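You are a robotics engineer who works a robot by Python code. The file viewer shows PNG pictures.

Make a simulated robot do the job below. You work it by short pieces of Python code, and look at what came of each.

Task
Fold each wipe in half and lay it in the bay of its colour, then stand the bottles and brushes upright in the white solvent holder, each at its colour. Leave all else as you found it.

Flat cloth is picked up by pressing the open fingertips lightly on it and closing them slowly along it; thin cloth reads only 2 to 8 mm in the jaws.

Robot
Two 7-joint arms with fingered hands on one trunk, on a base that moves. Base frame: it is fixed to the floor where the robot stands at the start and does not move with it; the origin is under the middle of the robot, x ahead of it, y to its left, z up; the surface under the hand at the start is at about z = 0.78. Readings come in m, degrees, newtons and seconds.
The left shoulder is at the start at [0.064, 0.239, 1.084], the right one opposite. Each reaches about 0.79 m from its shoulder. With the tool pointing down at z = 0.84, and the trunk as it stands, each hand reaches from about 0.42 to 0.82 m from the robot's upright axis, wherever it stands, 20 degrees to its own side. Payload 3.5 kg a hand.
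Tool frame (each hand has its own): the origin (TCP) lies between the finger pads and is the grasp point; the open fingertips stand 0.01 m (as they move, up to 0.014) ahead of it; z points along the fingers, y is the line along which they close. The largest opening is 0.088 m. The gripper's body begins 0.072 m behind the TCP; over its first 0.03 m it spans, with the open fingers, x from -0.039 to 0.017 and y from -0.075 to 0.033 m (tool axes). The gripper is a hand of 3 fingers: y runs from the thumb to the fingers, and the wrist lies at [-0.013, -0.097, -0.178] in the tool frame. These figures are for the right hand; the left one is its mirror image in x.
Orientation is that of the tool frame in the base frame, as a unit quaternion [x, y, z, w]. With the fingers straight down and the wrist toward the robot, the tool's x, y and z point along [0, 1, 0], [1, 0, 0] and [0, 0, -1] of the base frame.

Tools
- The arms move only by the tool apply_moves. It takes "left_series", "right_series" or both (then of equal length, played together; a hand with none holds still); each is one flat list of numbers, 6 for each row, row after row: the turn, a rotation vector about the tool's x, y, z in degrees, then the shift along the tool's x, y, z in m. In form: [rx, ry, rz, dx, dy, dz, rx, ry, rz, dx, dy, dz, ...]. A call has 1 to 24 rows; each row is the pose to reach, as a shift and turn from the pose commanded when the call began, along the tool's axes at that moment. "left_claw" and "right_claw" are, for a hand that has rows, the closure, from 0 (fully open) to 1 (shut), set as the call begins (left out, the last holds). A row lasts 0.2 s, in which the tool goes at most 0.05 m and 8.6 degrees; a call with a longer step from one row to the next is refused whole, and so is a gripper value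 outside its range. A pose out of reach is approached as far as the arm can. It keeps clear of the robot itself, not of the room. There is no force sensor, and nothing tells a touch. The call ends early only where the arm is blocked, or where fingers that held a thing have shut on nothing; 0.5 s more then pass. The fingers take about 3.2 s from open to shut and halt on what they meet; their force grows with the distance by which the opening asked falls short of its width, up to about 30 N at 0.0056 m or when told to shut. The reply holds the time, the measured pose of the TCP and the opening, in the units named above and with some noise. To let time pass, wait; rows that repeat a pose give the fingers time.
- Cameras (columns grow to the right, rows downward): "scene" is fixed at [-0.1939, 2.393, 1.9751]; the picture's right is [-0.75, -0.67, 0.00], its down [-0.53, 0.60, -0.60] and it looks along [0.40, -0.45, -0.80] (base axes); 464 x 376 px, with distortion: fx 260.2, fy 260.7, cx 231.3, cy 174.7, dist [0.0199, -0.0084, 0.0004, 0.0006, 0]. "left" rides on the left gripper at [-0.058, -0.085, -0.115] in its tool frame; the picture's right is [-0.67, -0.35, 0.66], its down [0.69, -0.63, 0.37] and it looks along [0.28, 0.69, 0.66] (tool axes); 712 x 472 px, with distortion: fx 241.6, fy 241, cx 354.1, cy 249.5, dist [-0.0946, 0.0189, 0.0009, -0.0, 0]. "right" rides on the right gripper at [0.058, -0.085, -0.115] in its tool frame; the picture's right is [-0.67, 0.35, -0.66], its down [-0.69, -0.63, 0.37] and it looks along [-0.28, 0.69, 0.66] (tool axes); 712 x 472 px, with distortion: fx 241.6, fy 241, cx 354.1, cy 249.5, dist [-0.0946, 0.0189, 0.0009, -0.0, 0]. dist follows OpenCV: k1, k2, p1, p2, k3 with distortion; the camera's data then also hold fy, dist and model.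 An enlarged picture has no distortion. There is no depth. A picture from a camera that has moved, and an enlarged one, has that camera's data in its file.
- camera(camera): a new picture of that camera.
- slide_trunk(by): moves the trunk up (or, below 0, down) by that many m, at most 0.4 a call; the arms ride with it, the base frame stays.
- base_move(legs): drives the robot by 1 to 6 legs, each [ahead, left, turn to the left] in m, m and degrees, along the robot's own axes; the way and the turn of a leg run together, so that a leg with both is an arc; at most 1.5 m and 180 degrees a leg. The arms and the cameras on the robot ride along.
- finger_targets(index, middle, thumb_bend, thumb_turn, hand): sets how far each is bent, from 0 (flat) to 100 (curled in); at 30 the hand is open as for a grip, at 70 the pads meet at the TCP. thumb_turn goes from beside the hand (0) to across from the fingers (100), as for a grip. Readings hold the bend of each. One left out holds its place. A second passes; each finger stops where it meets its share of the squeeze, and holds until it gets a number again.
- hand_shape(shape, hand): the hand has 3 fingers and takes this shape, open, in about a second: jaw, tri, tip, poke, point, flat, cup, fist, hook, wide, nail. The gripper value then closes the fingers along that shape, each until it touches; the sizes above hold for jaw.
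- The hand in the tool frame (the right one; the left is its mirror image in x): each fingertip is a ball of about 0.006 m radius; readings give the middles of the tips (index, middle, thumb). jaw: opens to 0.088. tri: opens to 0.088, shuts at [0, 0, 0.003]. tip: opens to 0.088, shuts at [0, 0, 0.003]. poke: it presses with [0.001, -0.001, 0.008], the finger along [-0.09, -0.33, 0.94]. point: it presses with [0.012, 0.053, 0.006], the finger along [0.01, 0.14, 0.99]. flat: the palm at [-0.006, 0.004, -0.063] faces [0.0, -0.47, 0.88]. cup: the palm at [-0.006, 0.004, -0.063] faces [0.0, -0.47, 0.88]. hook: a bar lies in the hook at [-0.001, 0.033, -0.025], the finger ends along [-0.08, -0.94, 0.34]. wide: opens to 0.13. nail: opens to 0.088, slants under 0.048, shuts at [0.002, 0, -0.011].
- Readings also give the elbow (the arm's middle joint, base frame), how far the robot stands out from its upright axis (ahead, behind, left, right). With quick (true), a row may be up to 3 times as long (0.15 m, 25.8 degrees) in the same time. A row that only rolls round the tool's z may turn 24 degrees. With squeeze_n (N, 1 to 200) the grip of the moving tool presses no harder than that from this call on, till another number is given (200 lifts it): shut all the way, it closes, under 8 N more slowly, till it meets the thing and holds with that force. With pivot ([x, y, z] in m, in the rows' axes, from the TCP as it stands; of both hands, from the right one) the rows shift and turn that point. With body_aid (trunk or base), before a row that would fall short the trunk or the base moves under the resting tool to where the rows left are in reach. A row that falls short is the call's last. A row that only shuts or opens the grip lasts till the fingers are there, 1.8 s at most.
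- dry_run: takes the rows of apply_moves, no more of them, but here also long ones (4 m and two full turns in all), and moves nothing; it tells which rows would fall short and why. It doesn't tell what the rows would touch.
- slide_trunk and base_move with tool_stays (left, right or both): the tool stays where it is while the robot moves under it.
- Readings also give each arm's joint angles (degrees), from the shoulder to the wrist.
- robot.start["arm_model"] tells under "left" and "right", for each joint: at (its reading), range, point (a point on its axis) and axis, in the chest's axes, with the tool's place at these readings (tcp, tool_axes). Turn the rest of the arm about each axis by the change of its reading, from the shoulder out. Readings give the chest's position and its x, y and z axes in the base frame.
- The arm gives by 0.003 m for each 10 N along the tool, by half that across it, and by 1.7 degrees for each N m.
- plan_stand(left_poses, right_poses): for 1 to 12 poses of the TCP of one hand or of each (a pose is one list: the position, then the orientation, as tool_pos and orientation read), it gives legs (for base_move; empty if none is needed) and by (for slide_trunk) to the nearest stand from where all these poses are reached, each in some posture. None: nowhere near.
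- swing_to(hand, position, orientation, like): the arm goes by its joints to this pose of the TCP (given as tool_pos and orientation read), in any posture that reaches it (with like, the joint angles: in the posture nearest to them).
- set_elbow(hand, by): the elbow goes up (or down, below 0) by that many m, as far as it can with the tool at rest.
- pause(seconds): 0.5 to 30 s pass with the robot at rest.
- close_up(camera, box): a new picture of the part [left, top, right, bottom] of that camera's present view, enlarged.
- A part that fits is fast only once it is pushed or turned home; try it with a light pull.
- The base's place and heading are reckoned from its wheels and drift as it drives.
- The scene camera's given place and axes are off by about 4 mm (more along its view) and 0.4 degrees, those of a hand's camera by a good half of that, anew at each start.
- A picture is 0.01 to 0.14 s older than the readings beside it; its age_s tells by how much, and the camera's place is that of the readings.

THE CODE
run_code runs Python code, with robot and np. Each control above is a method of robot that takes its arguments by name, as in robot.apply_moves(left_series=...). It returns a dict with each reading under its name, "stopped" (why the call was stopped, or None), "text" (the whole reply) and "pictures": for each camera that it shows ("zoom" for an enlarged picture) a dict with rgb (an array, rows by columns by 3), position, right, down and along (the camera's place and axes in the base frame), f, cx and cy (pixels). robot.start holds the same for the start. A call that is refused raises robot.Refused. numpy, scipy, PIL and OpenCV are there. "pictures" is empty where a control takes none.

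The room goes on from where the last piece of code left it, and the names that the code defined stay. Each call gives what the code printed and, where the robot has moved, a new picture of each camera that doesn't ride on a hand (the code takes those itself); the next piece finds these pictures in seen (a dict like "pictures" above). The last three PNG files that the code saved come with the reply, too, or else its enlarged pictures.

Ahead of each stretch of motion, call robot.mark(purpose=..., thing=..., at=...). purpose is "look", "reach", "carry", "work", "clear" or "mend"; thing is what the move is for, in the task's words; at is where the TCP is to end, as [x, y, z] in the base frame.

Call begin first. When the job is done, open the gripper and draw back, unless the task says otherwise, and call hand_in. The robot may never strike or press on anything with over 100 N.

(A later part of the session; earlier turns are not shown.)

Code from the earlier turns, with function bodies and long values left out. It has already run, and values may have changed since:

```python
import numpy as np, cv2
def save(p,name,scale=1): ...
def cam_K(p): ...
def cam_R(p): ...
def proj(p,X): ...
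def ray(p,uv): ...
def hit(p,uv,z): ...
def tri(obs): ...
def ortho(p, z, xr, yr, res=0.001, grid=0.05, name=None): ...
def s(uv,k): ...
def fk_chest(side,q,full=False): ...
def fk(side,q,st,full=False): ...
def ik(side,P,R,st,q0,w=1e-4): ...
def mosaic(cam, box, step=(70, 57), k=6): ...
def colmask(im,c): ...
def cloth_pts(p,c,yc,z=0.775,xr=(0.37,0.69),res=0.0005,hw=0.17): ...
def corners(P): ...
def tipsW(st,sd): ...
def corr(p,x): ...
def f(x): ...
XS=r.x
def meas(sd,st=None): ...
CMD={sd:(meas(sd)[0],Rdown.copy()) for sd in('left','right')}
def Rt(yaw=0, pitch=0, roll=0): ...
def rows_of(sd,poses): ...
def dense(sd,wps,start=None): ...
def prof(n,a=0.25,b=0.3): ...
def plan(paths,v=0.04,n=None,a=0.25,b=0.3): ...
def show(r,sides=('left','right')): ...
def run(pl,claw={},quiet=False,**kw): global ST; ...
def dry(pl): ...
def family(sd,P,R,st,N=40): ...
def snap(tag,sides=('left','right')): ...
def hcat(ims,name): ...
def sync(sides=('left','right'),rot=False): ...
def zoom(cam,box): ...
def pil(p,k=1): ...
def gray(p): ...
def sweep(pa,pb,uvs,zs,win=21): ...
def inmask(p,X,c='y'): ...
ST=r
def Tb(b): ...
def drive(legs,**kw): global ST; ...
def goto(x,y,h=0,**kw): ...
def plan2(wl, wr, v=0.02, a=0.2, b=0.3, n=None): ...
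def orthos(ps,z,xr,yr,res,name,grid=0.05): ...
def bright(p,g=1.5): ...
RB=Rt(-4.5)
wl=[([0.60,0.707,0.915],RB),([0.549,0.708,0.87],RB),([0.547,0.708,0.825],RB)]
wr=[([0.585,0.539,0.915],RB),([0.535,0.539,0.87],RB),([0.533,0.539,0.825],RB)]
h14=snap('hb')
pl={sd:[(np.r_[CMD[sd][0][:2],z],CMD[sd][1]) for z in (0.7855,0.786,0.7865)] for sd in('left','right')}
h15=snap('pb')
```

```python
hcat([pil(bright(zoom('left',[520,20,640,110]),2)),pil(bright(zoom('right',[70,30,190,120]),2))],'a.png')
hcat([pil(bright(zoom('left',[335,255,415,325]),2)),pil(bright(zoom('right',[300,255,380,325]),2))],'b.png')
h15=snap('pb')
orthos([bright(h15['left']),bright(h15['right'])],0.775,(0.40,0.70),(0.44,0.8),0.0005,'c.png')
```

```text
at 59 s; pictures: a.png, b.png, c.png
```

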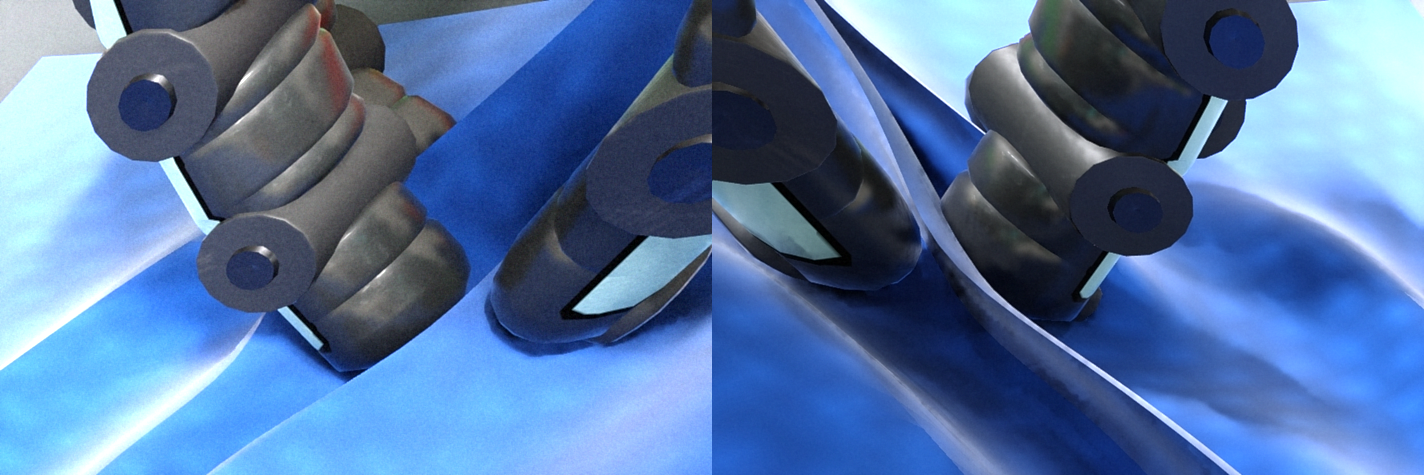

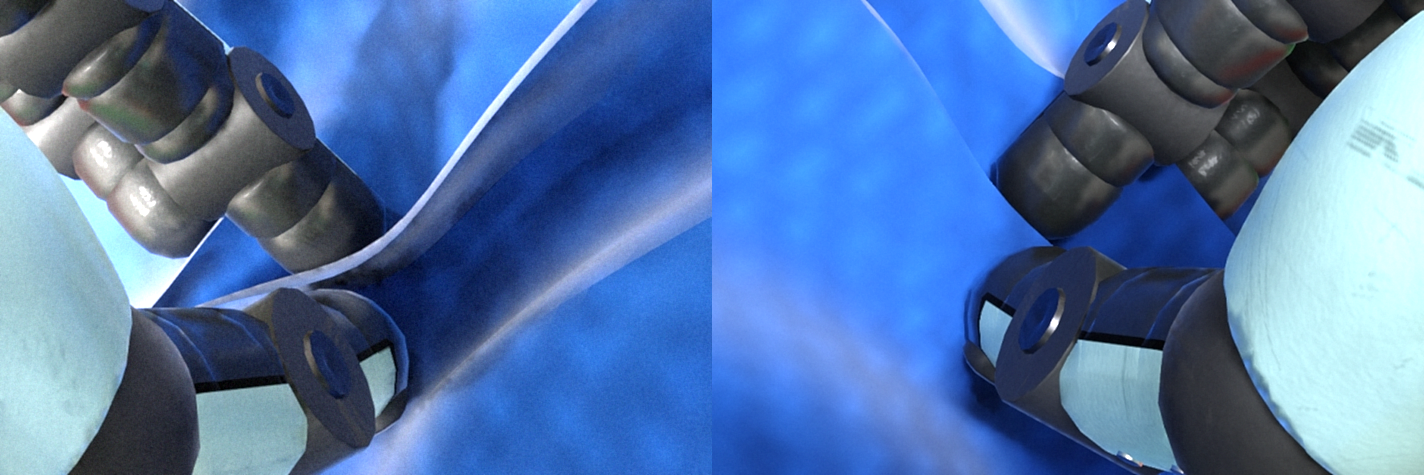

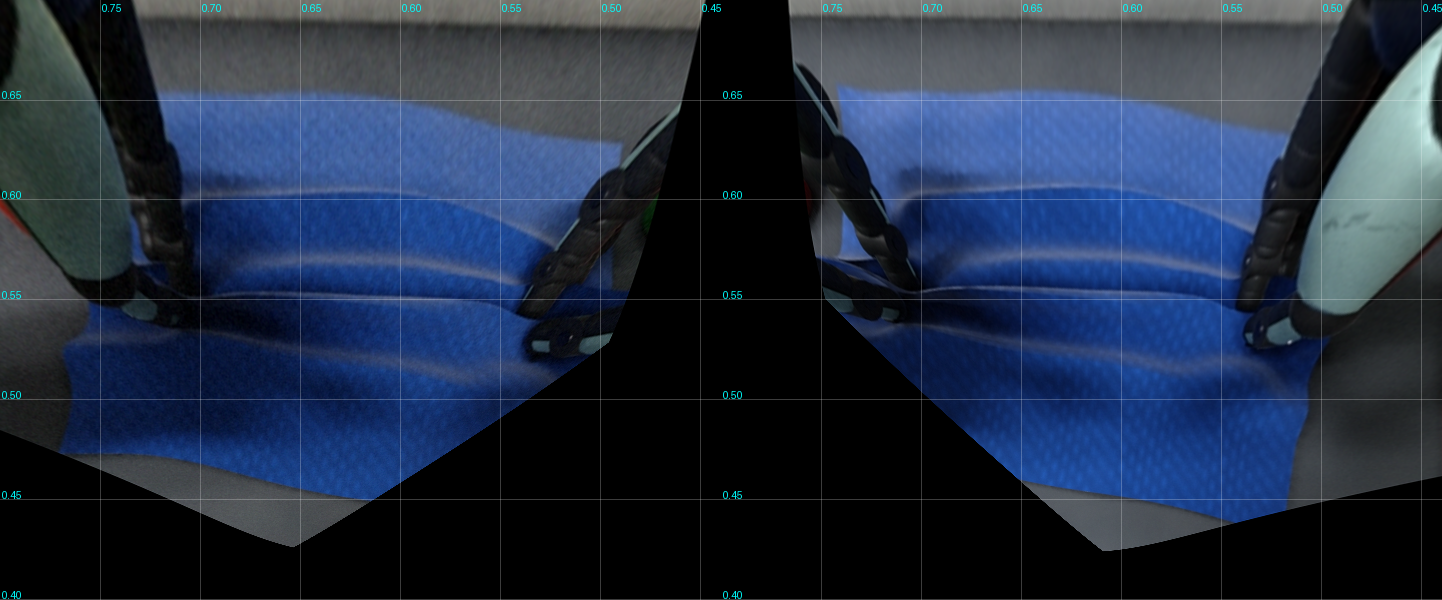

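```python
robot.mark(purpose='mend',thing='blue wipe: smooth the pleats out',at=[0.538,0.708,0.787])
RBp=Rt(-4.5,0.8)
pl=plan2([([0.536,0.708,0.7875],RBp),([0.536,0.708,0.7862],RBp)],[([0.528,0.535,0.7872],RBp),([0.528,0.535,0.786],RBp)],n=15,a=0,b=0)
r=run(pl,claw={'left':0.05,'right':0.05})
h16=snap('fb')
hcat([pil(bright(h16['left'])),pil(bright(h16['right']))],'b.png')
orthos([bright(h16['left']),bright(h16['right'])],0.776,(0.38,0.70),(0.44,0.8),0.0005,'c.png')
```

```text
t 62.5 stopped: None base [0.0999, 0.6159, 0.5]
left [0.5365 0.7089 0.7903] err [0.5 0.9 4.1] [-0.2  0.6 -0.1] w 0.0661 q [54.7, 43.7, -57.9, 130.2, 61.8, -116.7, 115.5] elb [0.397, 1.01, 0.9231]
   tips [[-0.0047, 0.0372, 0.0044], [0.0089, 0.0387, 0.0041], [0.0008, -0.0355, 0.0038]] [41.0, 40.0, 40.0, 99.0]
right [0.529  0.5361 0.7896] err [1.  1.1 3.6] [ 0.2  0.3 -0.1] w 0.0773 q [117.6, 37.9, -123.4, 130.2, -162.8, 82.4, -63.0] elb [0.488, 0.345, 1.179]
   tips [[0.0053, 0.0412, 0.0054], [-0.0089, 0.0397, 0.0036], [0.0012, -0.0414, 0.0026]] [35.0, 39.0, 34.0, 98.0]
at 62 s; pictures: scene, b.png, c.png
```

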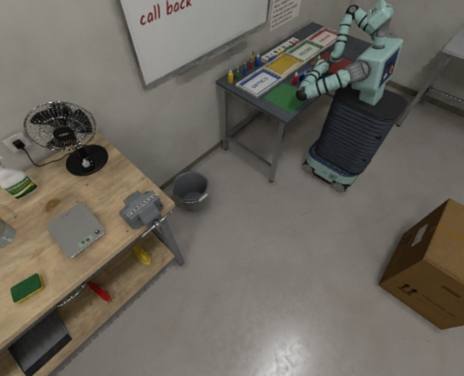

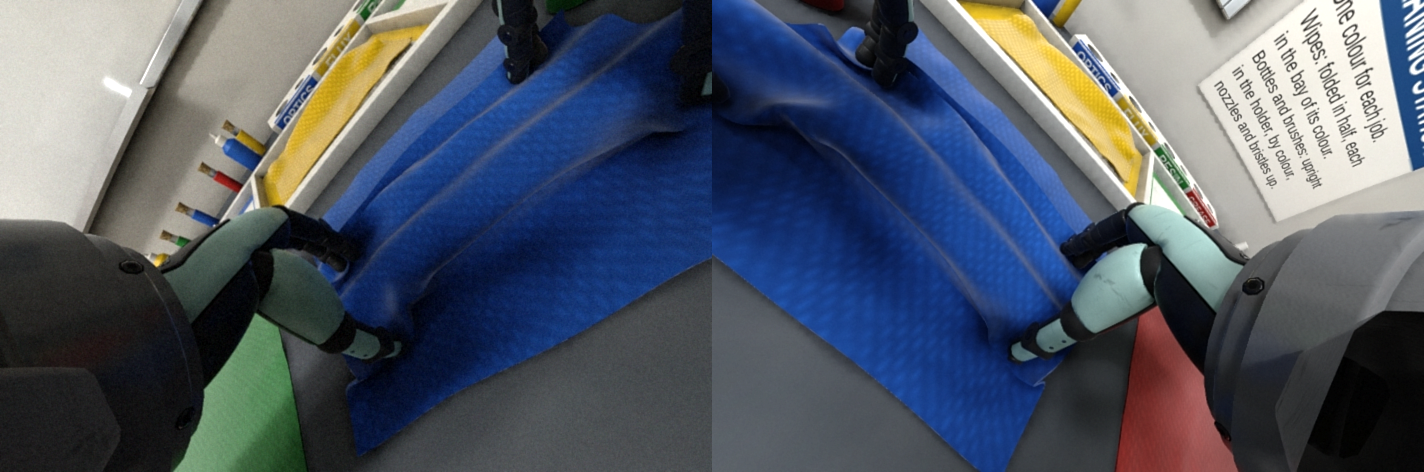

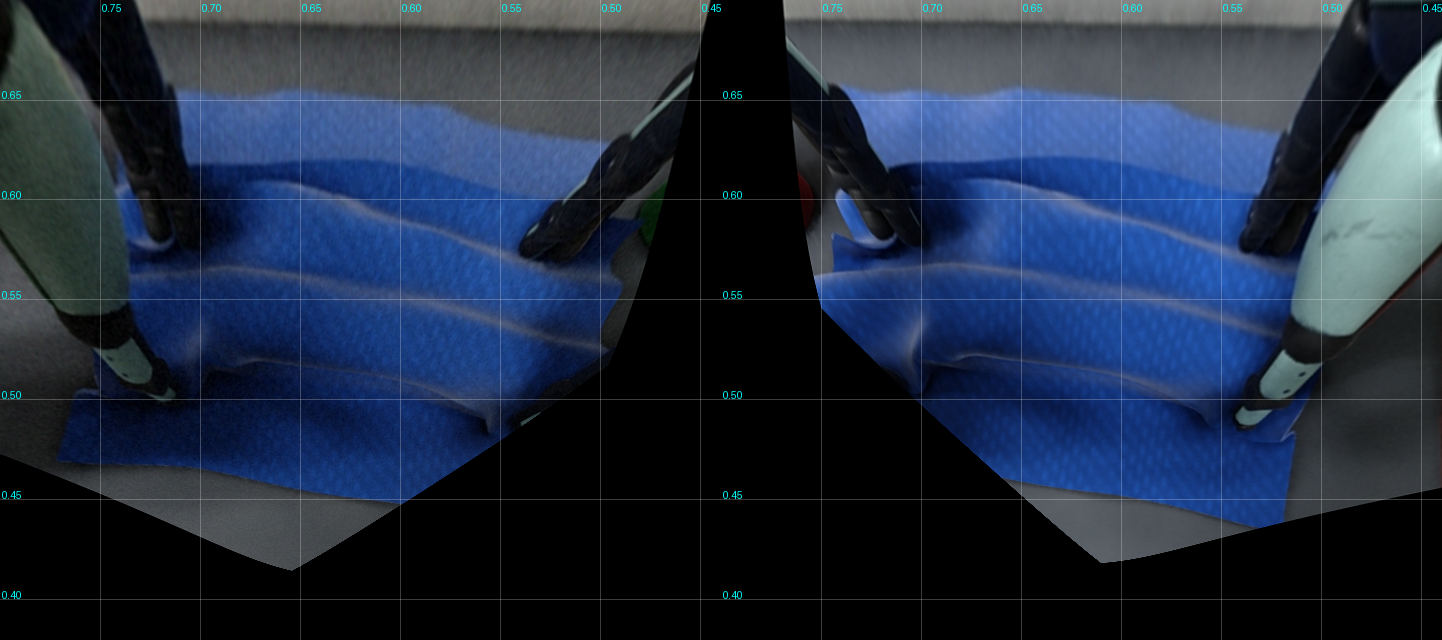

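```python
robot.mark(purpose='mend',thing='blue wipe: go to its near edge',at=[0.485,0.72,0.83])
r=run(plan2([([0.536,0.709,0.81],None),([0.552,0.722,0.835],Rt(-6,1.5))],[([0.528,0.536,0.81],None),([0.528,0.552,0.835],Rt(-9,1.5))],v=0.02),claw={'left':0.58,'right':0.58})
r=drive([[-0.075,0,0]]); sync(rot=True)
h17=snap('nb')
hcat([pil(bright(h17['left'])),pil(bright(h17['right']))],'b.png')
orthos([bright(h17['left']),bright(h17['right'])],0.776,(0.38,0.70),(0.44,0.8),0.0005,'c.png',grid=0.02)
```

```text
STOPPED time: 63.6
left_tool_pos: [0.547, 0.7198, 0.8307]
left_orientation: [0.741, 0.672, 0.006, 0.008]
left_grip_width: 0.0336
left_shape: jaw
left_bend: [54.0, 54.0, 56.0, 100.0]
left_fingertips: [[-0.0042, 0.0241, 0.0025], [0.0089, 0.0245, 0.0024], [0.0004, -0.0254, 0.0019]]
left_joint angles: [58.3, 46.7, -53.2, 132.7, 70.1, -119.7, 115.2]
left_elbow: [0.407, 1.019, 0.946]
right_tool_pos: [0.5279, 0.5487, 0.8309]
right_orientation: [0.753, 0.658, 0.005, 0.01]
right_grip_width: 0.0353
right_shape: jaw
right_bend: [54.0, 54.0, 54.0, 100.0]
right_fingertips: [[0.005, 0.0241, 0.0029], [-0.0094, 0.0249, 0.003], [0.0001, -0.0238, 0.0021]]
right_joint angles: [123.5, 38.4, -119.1, 132.0, -154.2, 85.3, -64.8]
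right_elbow: [0.478, 0.353, 1.211]
left joints allow a turn about the tool's z of: [320.0, -30.0]
right joints allow a turn about the tool's z of: [300.0, -210.0]
trunk travel left (down, up): [-0.166, 0.289]
robot x, y, heading: [0.0998, 0.6159, 0.5]
stands out: [0.5, 0.24, 0.47, 0.34]
chest position: [0.139, 0.6198, 1.0844]
chest axes: [[0.975, 0.0074, -0.2222], [-0.0078, 1.0, -0.0009], [0.2222, 0.0026, 0.975]]
stopped in row 4 (left hand): the held thing left the tool; the commanded pose is now the measured one
t 63.6 stopped: stopped in row 4 (left hand): the held thing left the tool; the commanded pose is now the measured one base [0.0998, 0.6159, 0.5]
left [0.547  0.7198 0.8307] err [-5.  -2.2 -4.3] [-0.1  0.4  0.4] w 0.0336 q [58.3, 46.7, -53.2, 132.7, 70.1, -119.7, 115.2] elb [0.407, 1.019, 0.946]
   tips [[-0.0042, 0.0241, 0.0025], [0.0089, 0.0245, 0.0024], [0.0004, -0.0254, 0.0019]] [54.0, 54.0, 56.0, 100.0]
right [0.5279 0.5487 0.8309] err [-0.1 -3.3 -4.1] [-0.3  0.3  1.3] w 0.0353 q [123.5, 38.4, -119.1, 132.0, -154.2, 85.3, -64.8] elb [0.478, 0.353, 1.211]
   tips [[0.005, 0.0241, 0.0029], [-0.0094, 0.0249, 0.003], [0.0001, -0.0238, 0.0021]] [54.0, 54.0, 54.0, 100.0]
Traceback (most recent call last):
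  File "code39", line 3, in <module>
    r=run(plan2([([0.536,0.709,0.81],None),([0.552,0.722,0.835],Rt(-6,1.5))],[([0.528,0.536,0.81],None),([0.528,0.552,0.835],Rt(-9,1.5))],v=0.02),claw={'left':0.58,'right':0.58})
  File "code9", line 59, in run
    raise RuntimeError('stopped')
RuntimeError: stopped
at 64 s; pictures: scene
```

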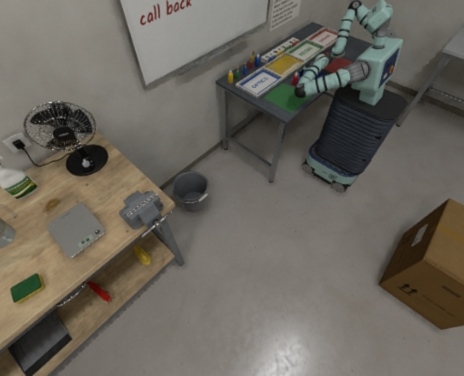

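```python
sync(rot=True)
h17=snap('nb')
hcat([pil(bright(h17['left'])),pil(bright(h17['right']))],'b.png')
orthos([bright(h17['left']),bright(h17['right'])],0.776,(0.38,0.70),(0.44,0.8),0.0005,'c.png',grid=0.02)
```

```text
at 64 s; pictures: b.png, c.png
```

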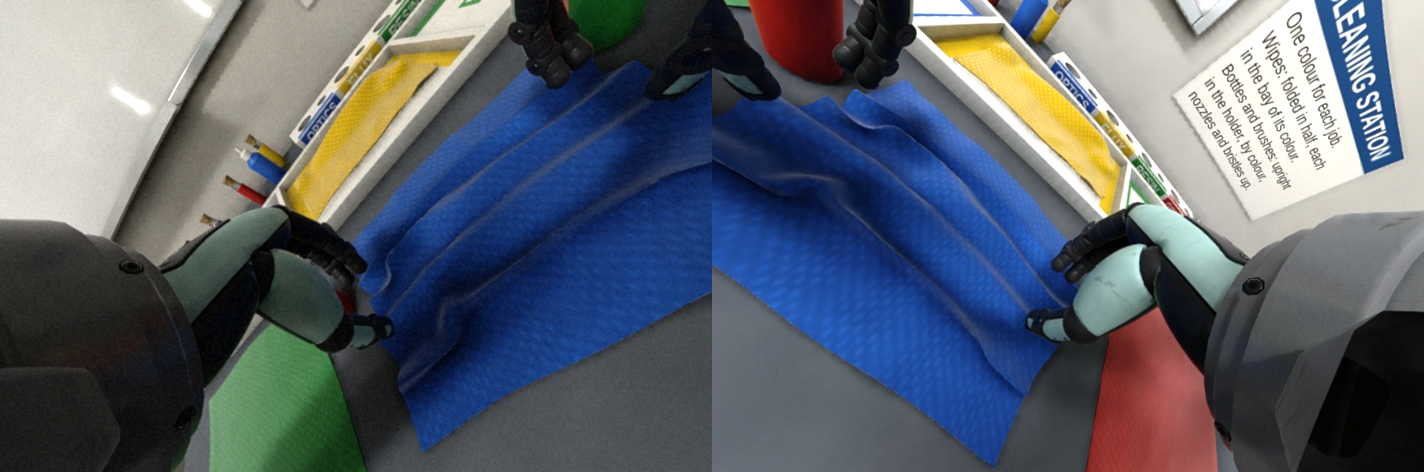

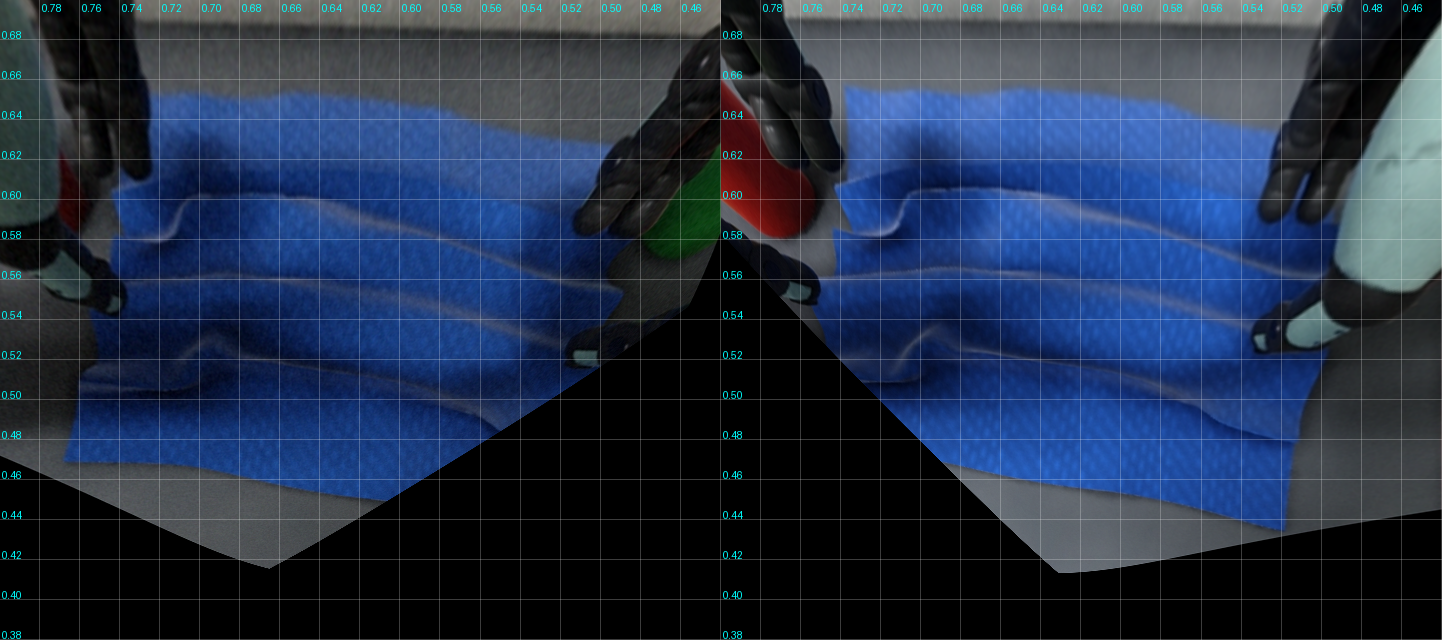

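```python
RL=Rt(-4,1);RR=Rt(-9,1)
wl=[([0.512,0.729,0.826],RL),([0.506,0.73,0.805],RL),([0.506,0.73,0.7885],RL)]
wr=[([0.49,0.549,0.826],RR),([0.483,0.549,0.805],RR),([0.483,0.549,0.7883],RR)]
pl=plan2(wl,wr,v=0.016,b=0.5); rr=dry(pl)
if 'every row' in rr['text']:
    robot.mark(purpose='reach',thing='blue wipe: its near edge',at=wl[-1][0])
    r=run(pl,claw={'left':0.5,'right':0.5})
    h18=snap('nb2')
    hcat([pil(bright(h18['left'])),pil(bright(h18['right']))],'b.png')
    hcat([pil(bright(zoom('left',[290,210,470,400]))),pil(bright(zoom('right',[242,210,422,400])))],'a.png')
```

```text
every row is in reach
left fingertips at the last pose, as now bent (base frame): [[0.53, 0.722, 0.786], [0.531, 0.736, 0.786], [0.481, 0.731, 0.786]]
right fingertips at the last pose, as now bent (base frame): [[0.507, 0.55, 0.786], [0.505, 0.536, 0.786], [0.459, 0.552, 0.786]]
t 65.5 stopped: None base [0.0998, 0.6159, 0.5]
left [0.5057 0.7299 0.7901] err [-0.3 -0.1  1.6] [-0.2 -0.  -0.1] w 0.0434 q [50.7, 47.6, -58.5, 137.7, 60.5, -119.8, 119.4] elb [0.377, 1.032, 0.921]
   tips [[-0.0047, 0.0283, 0.0033], [0.0097, 0.0286, 0.0029], [0.0007, -0.0289, 0.002]] [50.0, 50.0, 51.0, 100.0]
right [0.4825 0.5487 0.7897] err [-0.5 -0.3  1.4] [0.1 0.2 0.1] w 0.0434 q [118.7, 30.0, -122.0, 135.2, -162.5, 93.0, -54.9] elb [0.492, 0.387, 1.176]
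   tips [[0.0045, 0.0276, 0.0028], [-0.0093, 0.0286, 0.0036], [0.0, -0.0284, 0.002]] [50.0, 50.0, 50.0, 100.0]
at 65 s; pictures: scene, b.png, a.png
```

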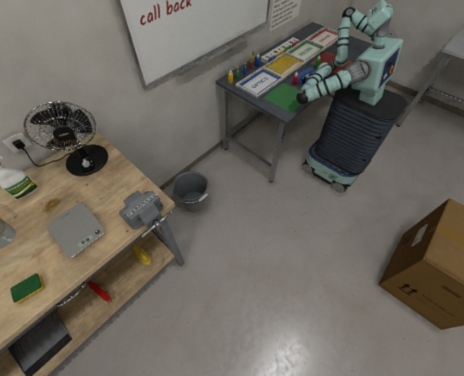

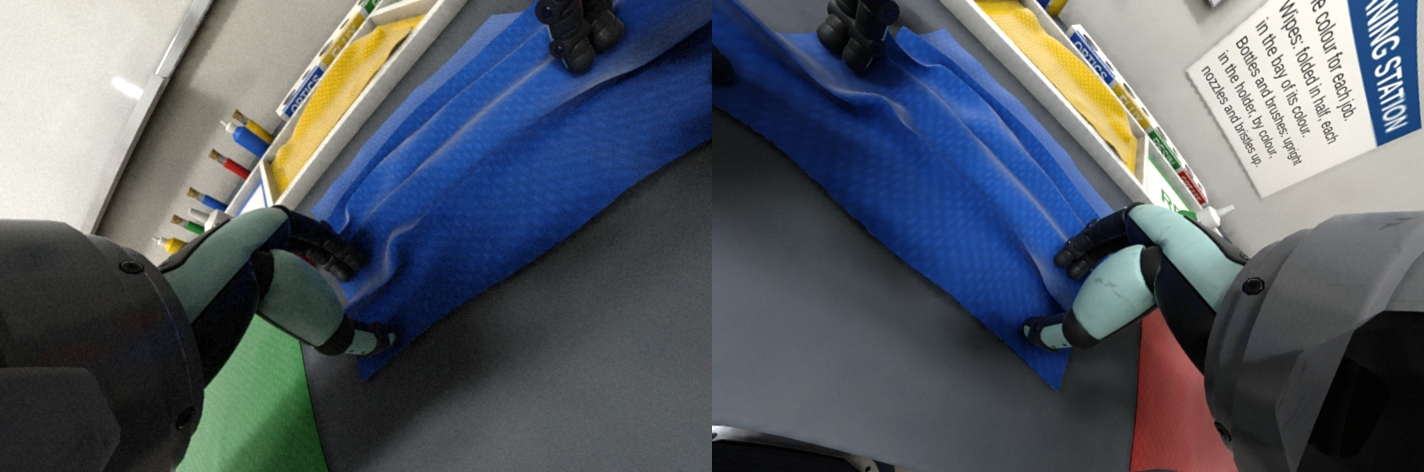

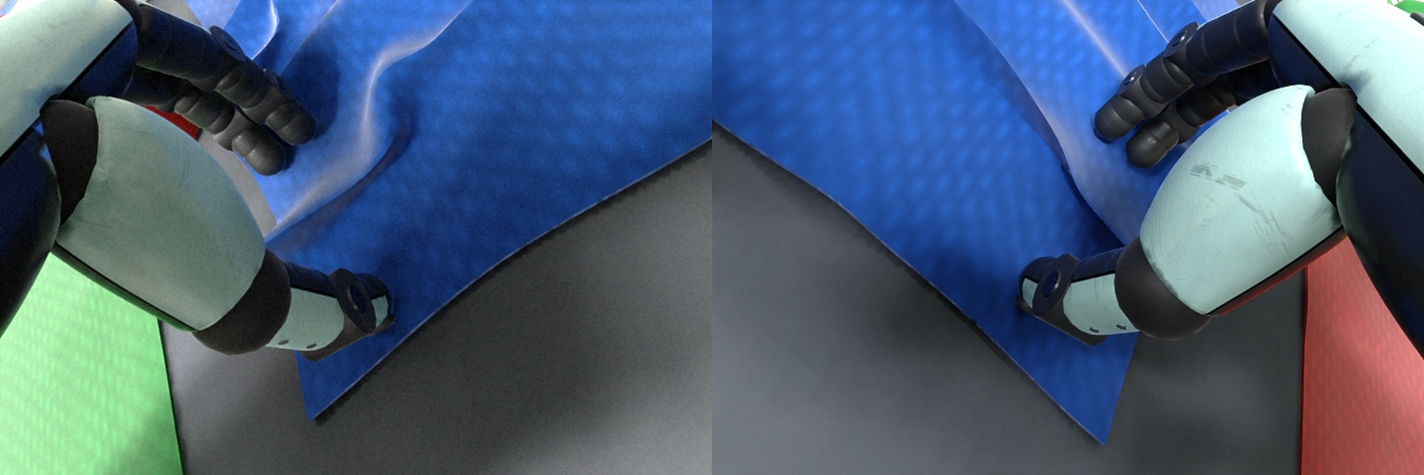

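```python
robot.mark(purpose='work',thing='blue wipe: pinch near its edge',at=[0.506,0.73,0.7885])
r=run({sd:[CMD[sd]] for sd in CMD},claw={'left':0.975,'right':0.975})
def pinchpics():
    h=snap('pinch')
    hcat([pil(bright(h['left'])),pil(bright(h['right']))],'b.png')
    hcat([pil(bright(zoom('left',[320,240,430,340]),1.8)),pil(bright(zoom('right',[285,240,395,340]),1.8))],'a.png')
    hcat([pil(bright(zoom('left',[520,10,690,130]),1.8)),pil(bright(zoom('right',[20,10,190,130]),1.8))],'c.png')
    return h
h19=pinchpics()
```

```text
STOPPED time: 68.2
left_tool_pos: [0.5062, 0.7294, 0.7903]
left_orientation: [0.732, 0.681, 0.006, 0.009]
left_grip_width: 0.0
left_shape: jaw
left_bend: [72.0, 73.0, 62.0, 100.0]
left_fingertips: [[-0.0051, -0.0008, 0.0023], [0.0096, -0.0016, -0.0001], [-0.0008, -0.0124, 0.0022]]
left_joint angles: [50.7, 47.5, -58.5, 137.7, 60.3, -119.8, 119.5]
left_elbow: [0.377, 1.031, 0.92]
right_tool_pos: [0.4825, 0.5484, 0.7896]
right_orientation: [0.76, 0.65, 0.005, 0.006]
right_grip_width: 0.0031
right_shape: jaw
right_bend: [68.0, 70.0, 69.0, 100.0]
right_fingertips: [[0.0051, 0.008, 0.003], [-0.009, 0.007, 0.0027], [-0.0007, -0.007, 0.002]]
right_joint angles: [118.8, 30.0, -122.0, 135.3, -162.5, 93.1, -54.8]
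right_elbow: [0.492, 0.388, 1.176]
left joints allow a turn about the tool's z of: [320.0, -20.0]
right joints allow a turn about the tool's z of: [290.0, -10.0]
trunk travel left (down, up): [-0.166, 0.289]
robot x, y, heading: [0.0998, 0.6159, 0.5]
stands out: [0.46, 0.24, 0.48, 0.31]
chest position: [0.138, 0.6193, 1.0846]
chest axes: [[0.9752, 0.0075, -0.2211], [-0.0077, 1.0, -0.0004], [0.2211, 0.0021, 0.9752]]
stopped in row 1 (right hand): the held thing left the tool; the commanded pose is now the measured one
t 68.2 stopped: stopped in row 1 (right hand): the held thing left the tool; the commanded pose is now the measured one base [0.0998, 0.6159, 0.5]
left [0.5062 0.7294 0.7903] err [ 0.2 -0.6  1.8] [-0.2 -0.2 -0.1] w 0.0 q [50.7, 47.5, -58.5, 137.7, 60.3, -119.8, 119.5] elb [0.377, 1.031, 0.92]
   tips [[-0.0051, -0.0008, 0.0023], [0.0096, -0.0016, -0.0001], [-0.0008, -0.0124, 0.0022]] [72.0, 73.0, 62.0, 100.0]
right [0.4825 0.5484 0.7896] err [-0.5 -0.6  1.3] [0.  0.1 0.1] w 0.0031 q [118.8, 30.0, -122.0, 135.3, -162.5, 93.1, -54.8] elb [0.492, 0.388, 1.176]
   tips [[0.0051, 0.008, 0.003], [-0.009, 0.007, 0.0027], [-0.0007, -0.007, 0.002]] [68.0, 70.0, 69.0, 100.0]
Traceback (most recent call last):
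  File "code42", line 3, in <module>
    r=run({sd:[CMD[sd]] for sd in CMD},claw={'left':0.975,'right':0.975})
  File "code9", line 59, in run
    raise RuntimeError('stopped')
RuntimeError: stopped
at 68 s; pictures: scene
```

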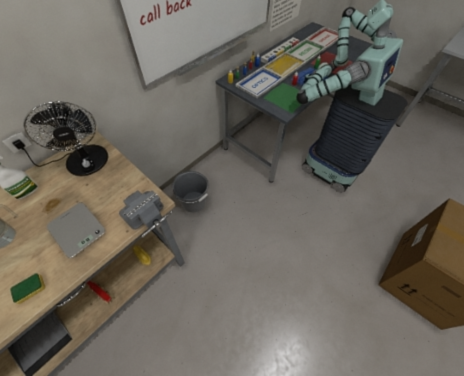

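```python
def pinchpics():
    h=snap('pinch')
    hcat([pil(bright(h['left'])),pil(bright(h['right']))],'b.png')
    hcat([pil(bright(zoom('left',[320,240,430,340]),1.8)),pil(bright(zoom('right',[285,240,395,340]),1.8))],'a.png')
    hcat([pil(bright(zoom('left',[520,10,690,130]),1.8)),pil(bright(zoom('right',[20,10,190,130]),1.8))],'c.png')
    return h
h19=pinchpics()
```

```text
at 68 s; pictures: b.png, a.png, c.png
```

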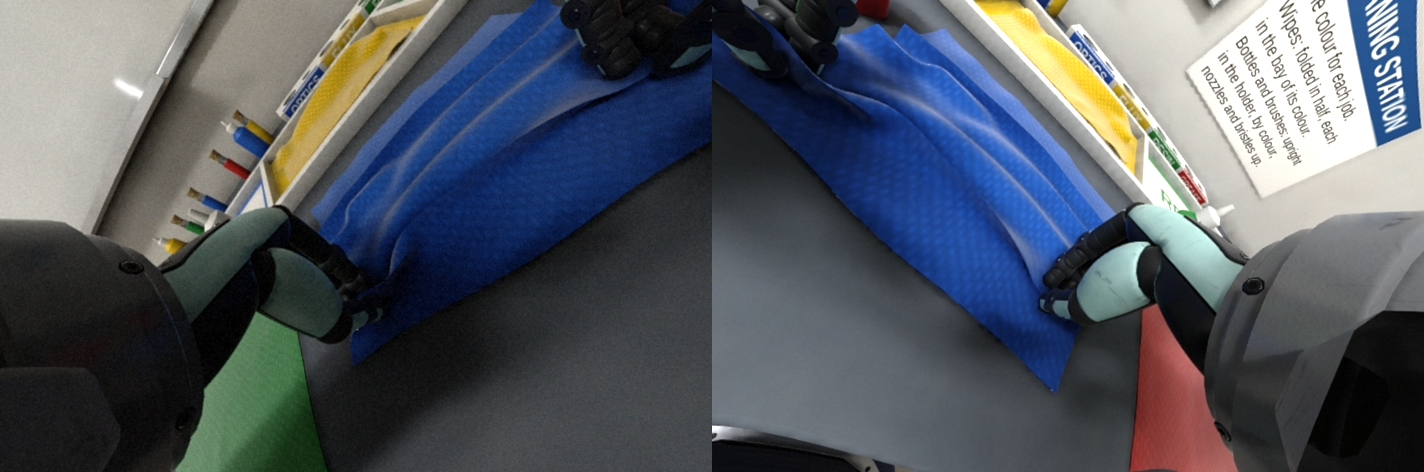

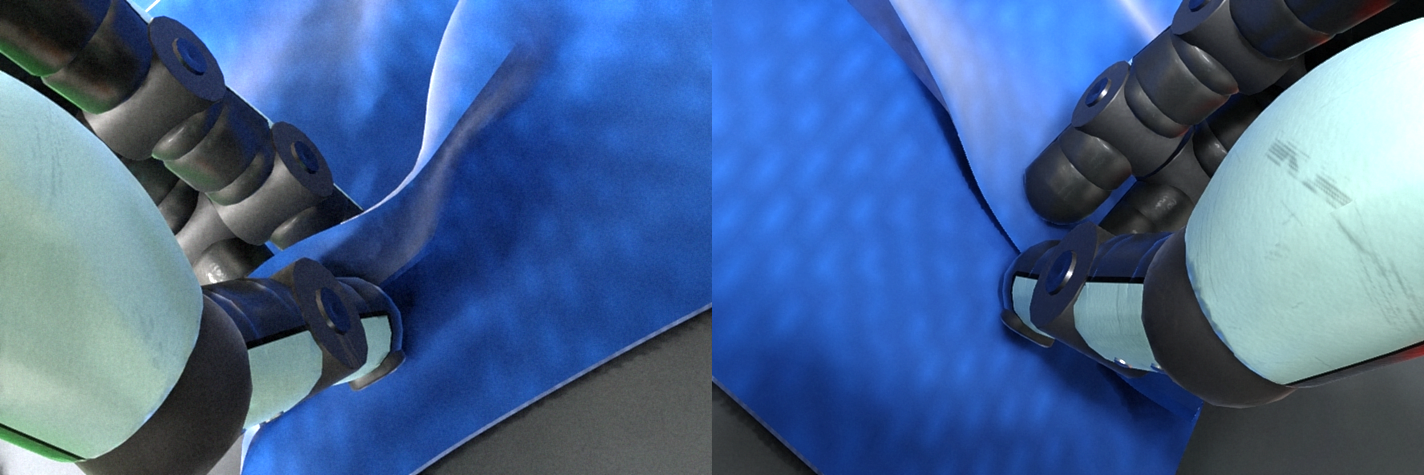

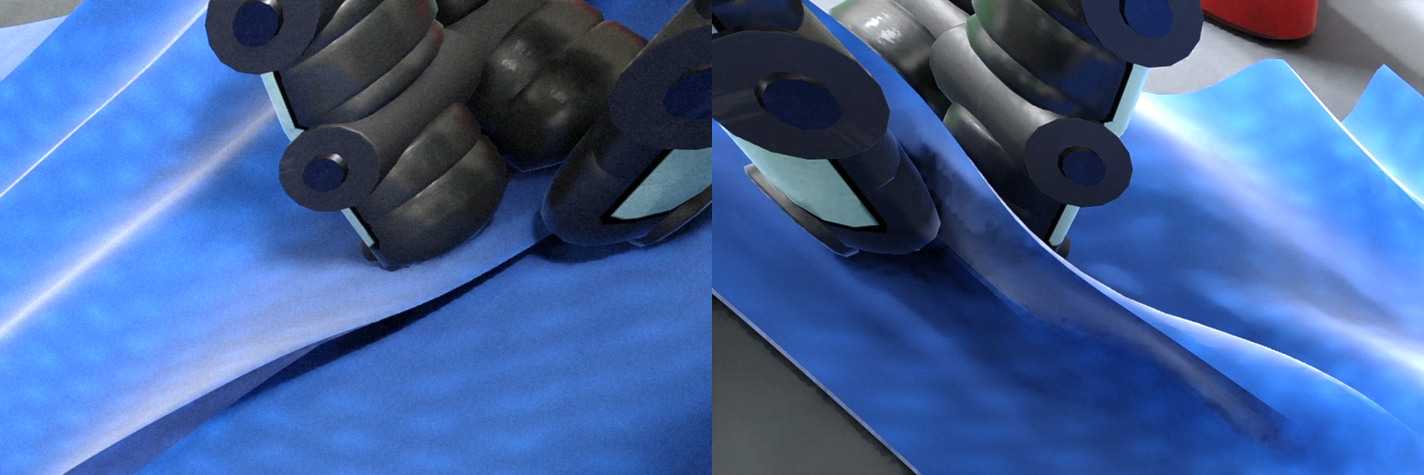

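```python
def run(pl,claw={},quiet=False,lenient=True,**kw):
    global ST
    n=len(next(iter(pl.values())))
    for i in range(0,n,24):
        a=dict(kw)
        for sd,ps in pl.items():
            a[sd+'_series']=rows_of(sd,ps[i:i+24])
            if sd in claw: a[sd+'_claw']=float(claw[sd])
        r=robot.apply_moves(**a); ST=r
        for sd,ps in pl.items(): CMD[sd]=ps[i:i+24][-1]
        if r['stopped']:
            print('STOPPED',r['stopped']); show(r,pl.keys())
            for sd in pl: CMD[sd]=meas(sd,r)
            if lenient: return r
            raise RuntimeError('stopped')
    if not quiet: show(r,pl.keys())
    return r
sync(rot=True)
robot.mark(purpose='mend',thing='blue wipe: pinch again with the right hand',at=[0.5,0.549,0.788])
RR=Rt(-9,4)
P=np.array([0.482,0.549,0.0])
r=run({'right':[(P+[0,0,z],R) for z,R in((0.797,Rt(-9,2)),(0.801,Rt(-9,3)),(0.802,RR),(0.802,RR),(0.801,RR),(0.799,RR),(0.796,RR),(0.792,RR),(0.789,RR),(0.788,RR))]},claw={'right':0.48},lenient=False)
hcat([pil(bright(zoom('left',[500,10,712,160]),1.8)),pil(bright(zoom('right',[242,210,422,400])))],'a.png')
```

```text
t 70.7 stopped: None base [0.0998, 0.6159, 0.5]
right [0.4812 0.5497 0.7912] err [-0.8  0.7  3.2] [0.2 0.4 0.2] w 0.0454 q [121.8, 25.7, -124.9, 135.6, -163.3, 93.6, -49.4] elb [0.488, 0.413, 1.186]
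   tips [[0.0048, 0.0287, 0.0032], [-0.0091, 0.0289, 0.0035], [-0.0009, -0.0291, 0.0026]] [49.0, 49.0, 50.0, 100.0]
at 71 s; pictures: scene, a.png
```

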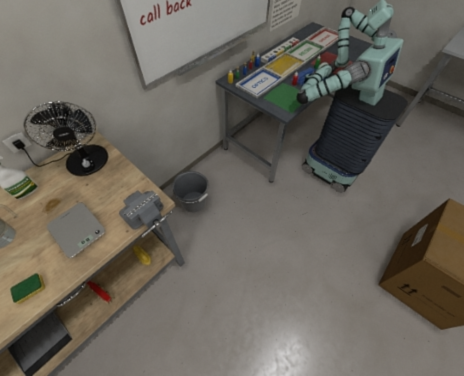

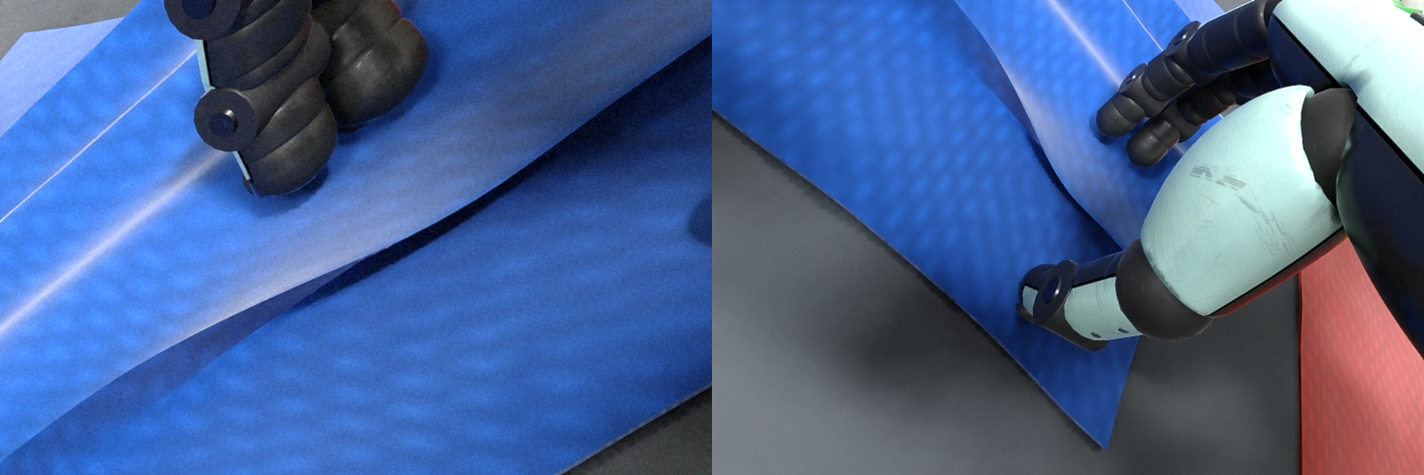

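```python
P0,R0_=CMD['right']; d=np.array([np.cos(np.radians(-9)),np.sin(np.radians(-9)),0])
robot.mark(purpose='mend',thing='blue wipe: pinch again with the right hand',at=list(P0+0.018*d))
r=run({'right':[(P0+0.018*u*d+[0,0,-0.001*u],R0_) for u in np.r_[np.arange(1,9)/8,1]]},claw={'right':0.975})
h20=pinchpics()
```

```text
t 73.0 stopped: None base [0.0998, 0.6159, 0.5]
right [0.4993 0.5471 0.7891] err [-0.5  0.9  2.1] [ 0.1  0.2 -0. ] w 0.0064 q [121.5, 27.7, -125.8, 133.2, -163.0, 90.5, -51.1] elb [0.489, 0.402, 1.186]
   tips [[0.0039, -0.0062, -0.0015], [-0.0091, -0.0034, -0.0004], [-0.0007, -0.013, 0.0014]] [75.0, 73.0, 60.0, 100.0]
at 74 s; pictures: scene, b.png, a.png, c.png
```

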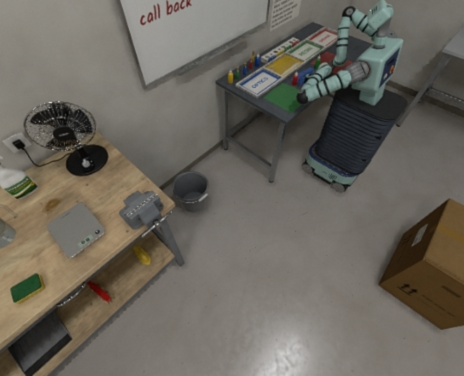

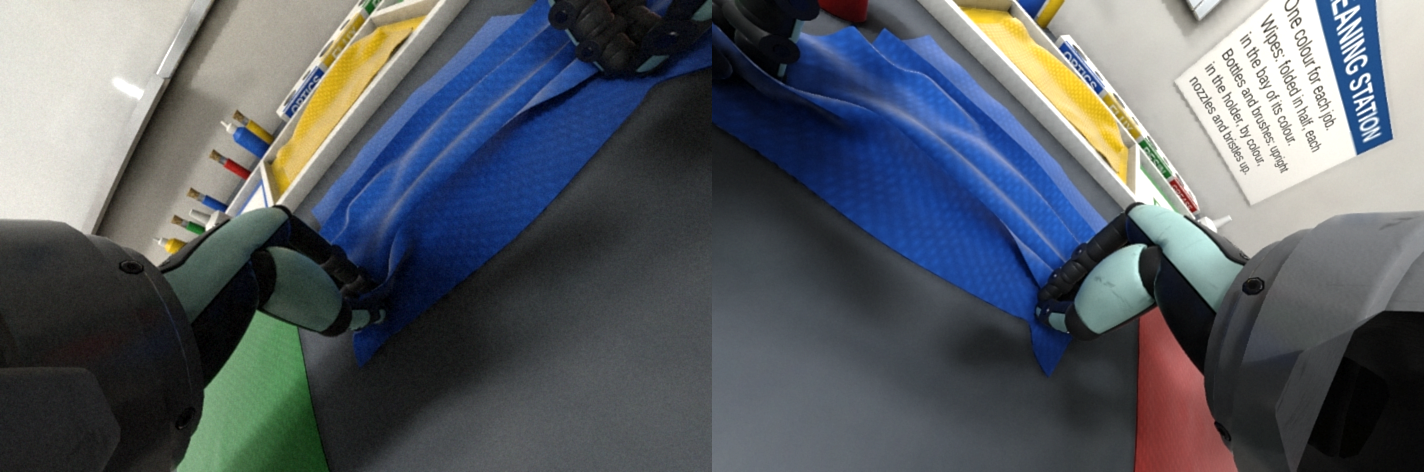

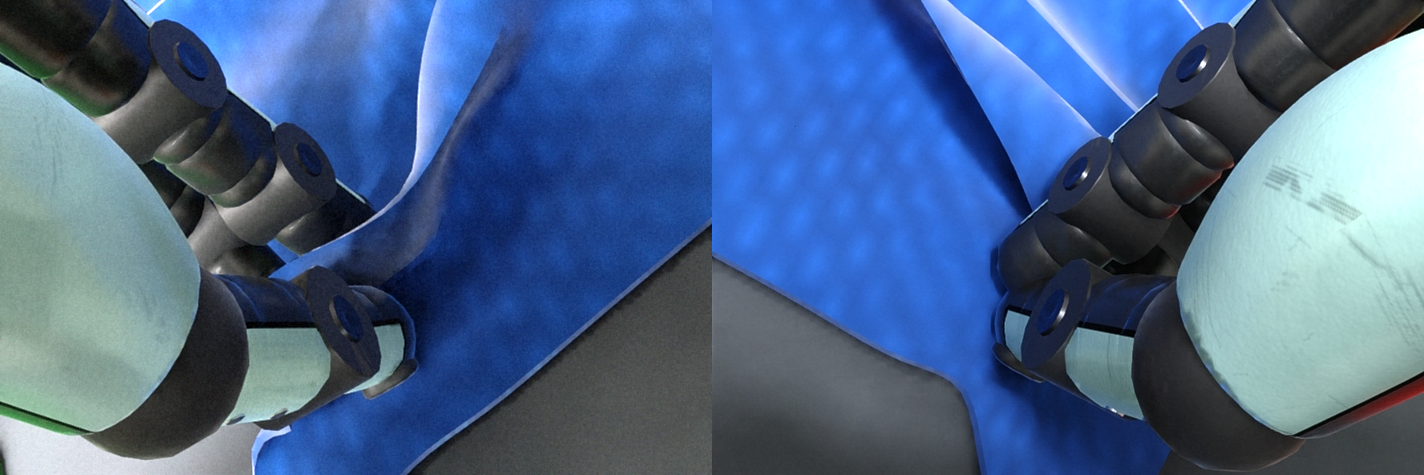

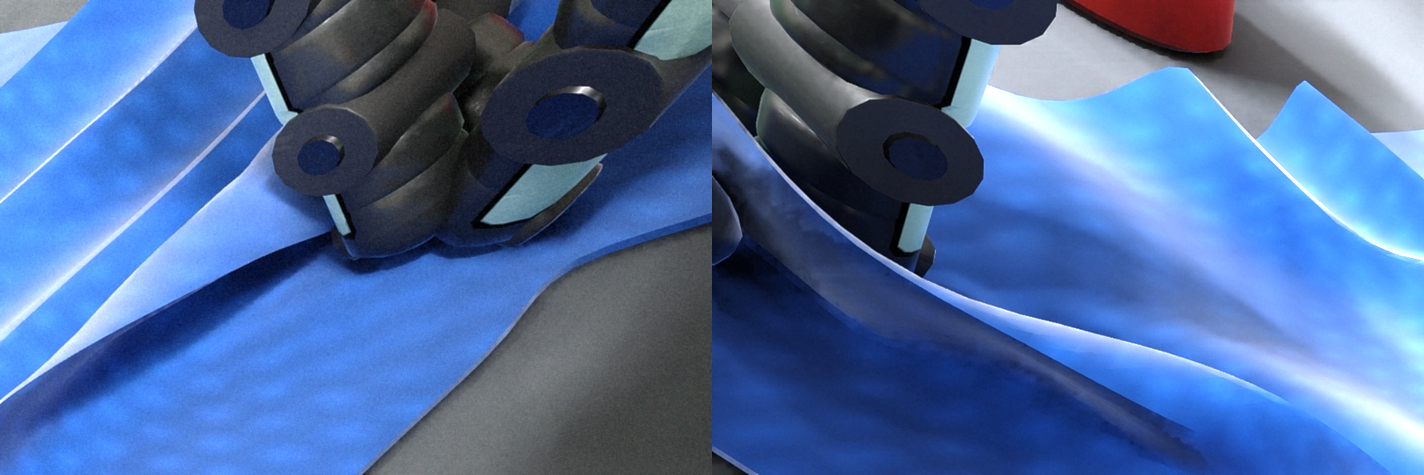

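```python
P0,R0_=CMD['right']
robot.mark(purpose='mend',thing='blue wipe: pull the flat pleat open',at=list(P0-0.035*d))
r=run(plan({'right':[(P0-0.035*d+[0,0,-0.0005],Rt(-9,1))]},v=0.008))
h21=snap('dr')
hcat([pil(bright(h21['left'])),pil(bright(h21['right']))],'b.png')
hcat([pil(bright(zoom('left',[500,10,712,160]),1.8)),pil(bright(zoom('right',[242,210,422,400])))],'a.png')
```

```text
t 75.6 stopped: None base [0.0997, 0.6159, 0.5]
right [0.4662 0.5514 0.79  ] err [ 1.  -0.3  3.5] [ 0.1 -0.3  0.1] w 0.0022 q [121.5, 25.5, -123.6, 137.0, -161.6, 93.2, -49.0] elb [0.488, 0.414, 1.184]
   tips [[0.0049, 0.0067, 0.0038], [-0.0084, 0.0045, -0.0001], [-0.0001, -0.0072, 0.0017]] [68.0, 72.0, 69.0, 100.0]
at 76 s; pictures: scene, b.png, a.png
```

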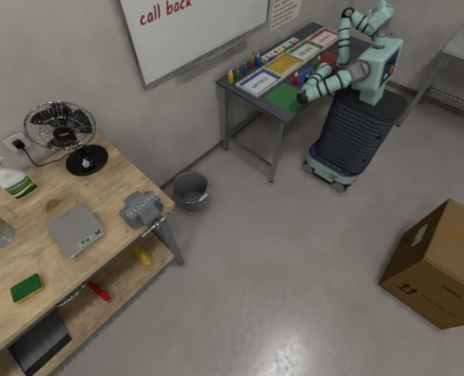

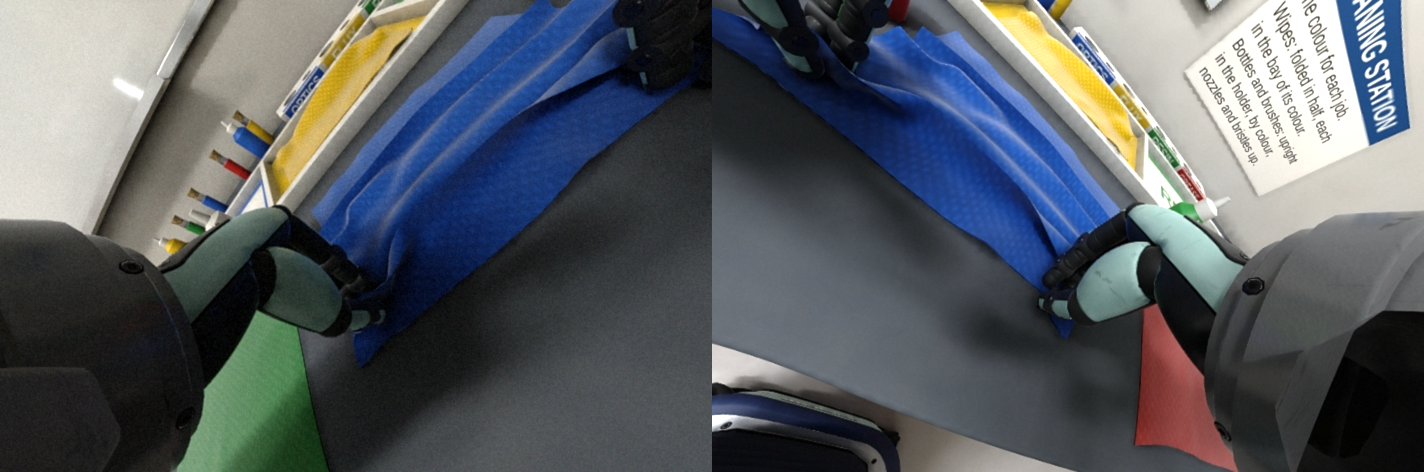

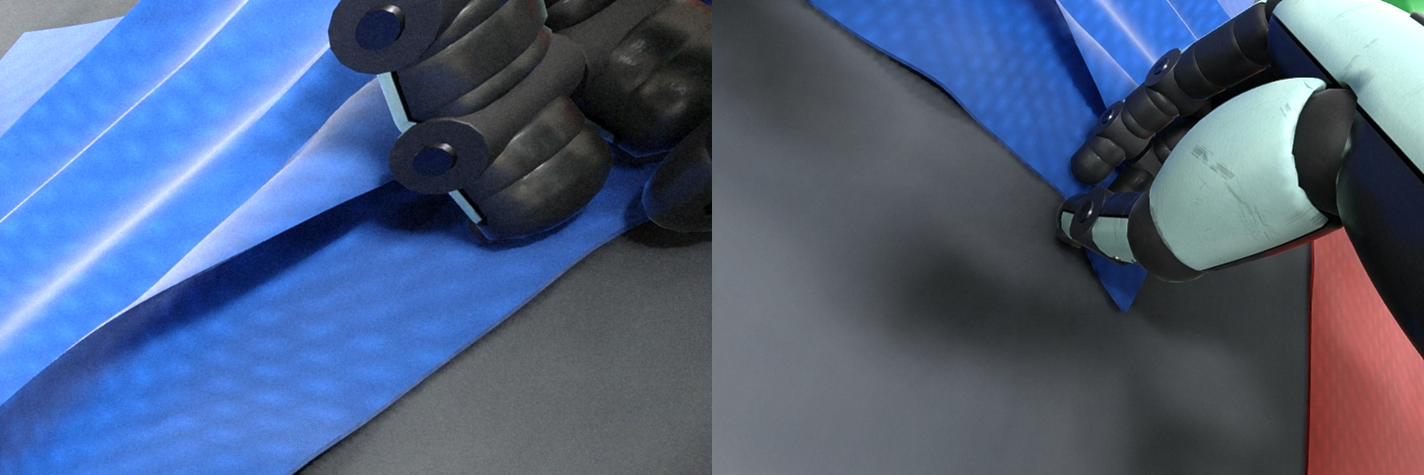

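```python
zr21=zoom('right',[260,170,400,320]); zl21=zoom('left',[480,20,680,170])
robot.mark(purpose='mend',thing='blue wipe: go to the raised part of the pleat',at=[0.475,0.562,0.82])
P0,R0_=CMD['right']
r=run(plan({'right':[(P0+[0,0,0.012],None),([0.475,0.562,0.82],Rt(-12,8,6))]},n=7),claw={'right':0.55})
h22=snap('dr2')
zr22=zoom('right',[260,190,420,350])
hcat([pil(bright(zr21,1.8)),pil(bright(zr22,1.8))],'a.png')
hcat([pil(bright(zoom('left',[480,10,712,170]),1.8)),pil(bright(zoom('scene',[295,65,335,100]),2))],'b.png')
orthos([bright(h21['right'],2),bright(h22['right'],2),bright(h22['left'],2)],0.777,(0.42,0.60),(0.49,0.69),0.0004,'c.png',grid=0.02)
print(h21['right']['position'],h22['right']['position'],h22['left']['position'])
```

```text
t 77.8 stopped: None base [0.0998, 0.6159, 0.5]
right [0.4749 0.562  0.8193] err [-0.1  0.  -0.7] [ 0.  -0.2  0.1] w 0.0398 q [127.8, 21.7, -124.4, 139.6, -164.2, 98.3, -38.7] elb [0.476, 0.441, 1.21]
   tips [[0.0053, 0.0261, 0.0038], [-0.0096, 0.0255, 0.0034], [0.0001, -0.0265, 0.0026]] [52.0, 52.0, 51.0, 100.0]
[0.3884 0.623  0.9025] [0.3862 0.6292 0.9264] [0.4142 0.6789 0.9035]
at 78 s; pictures: scene, a.png, b.png, c.png
```

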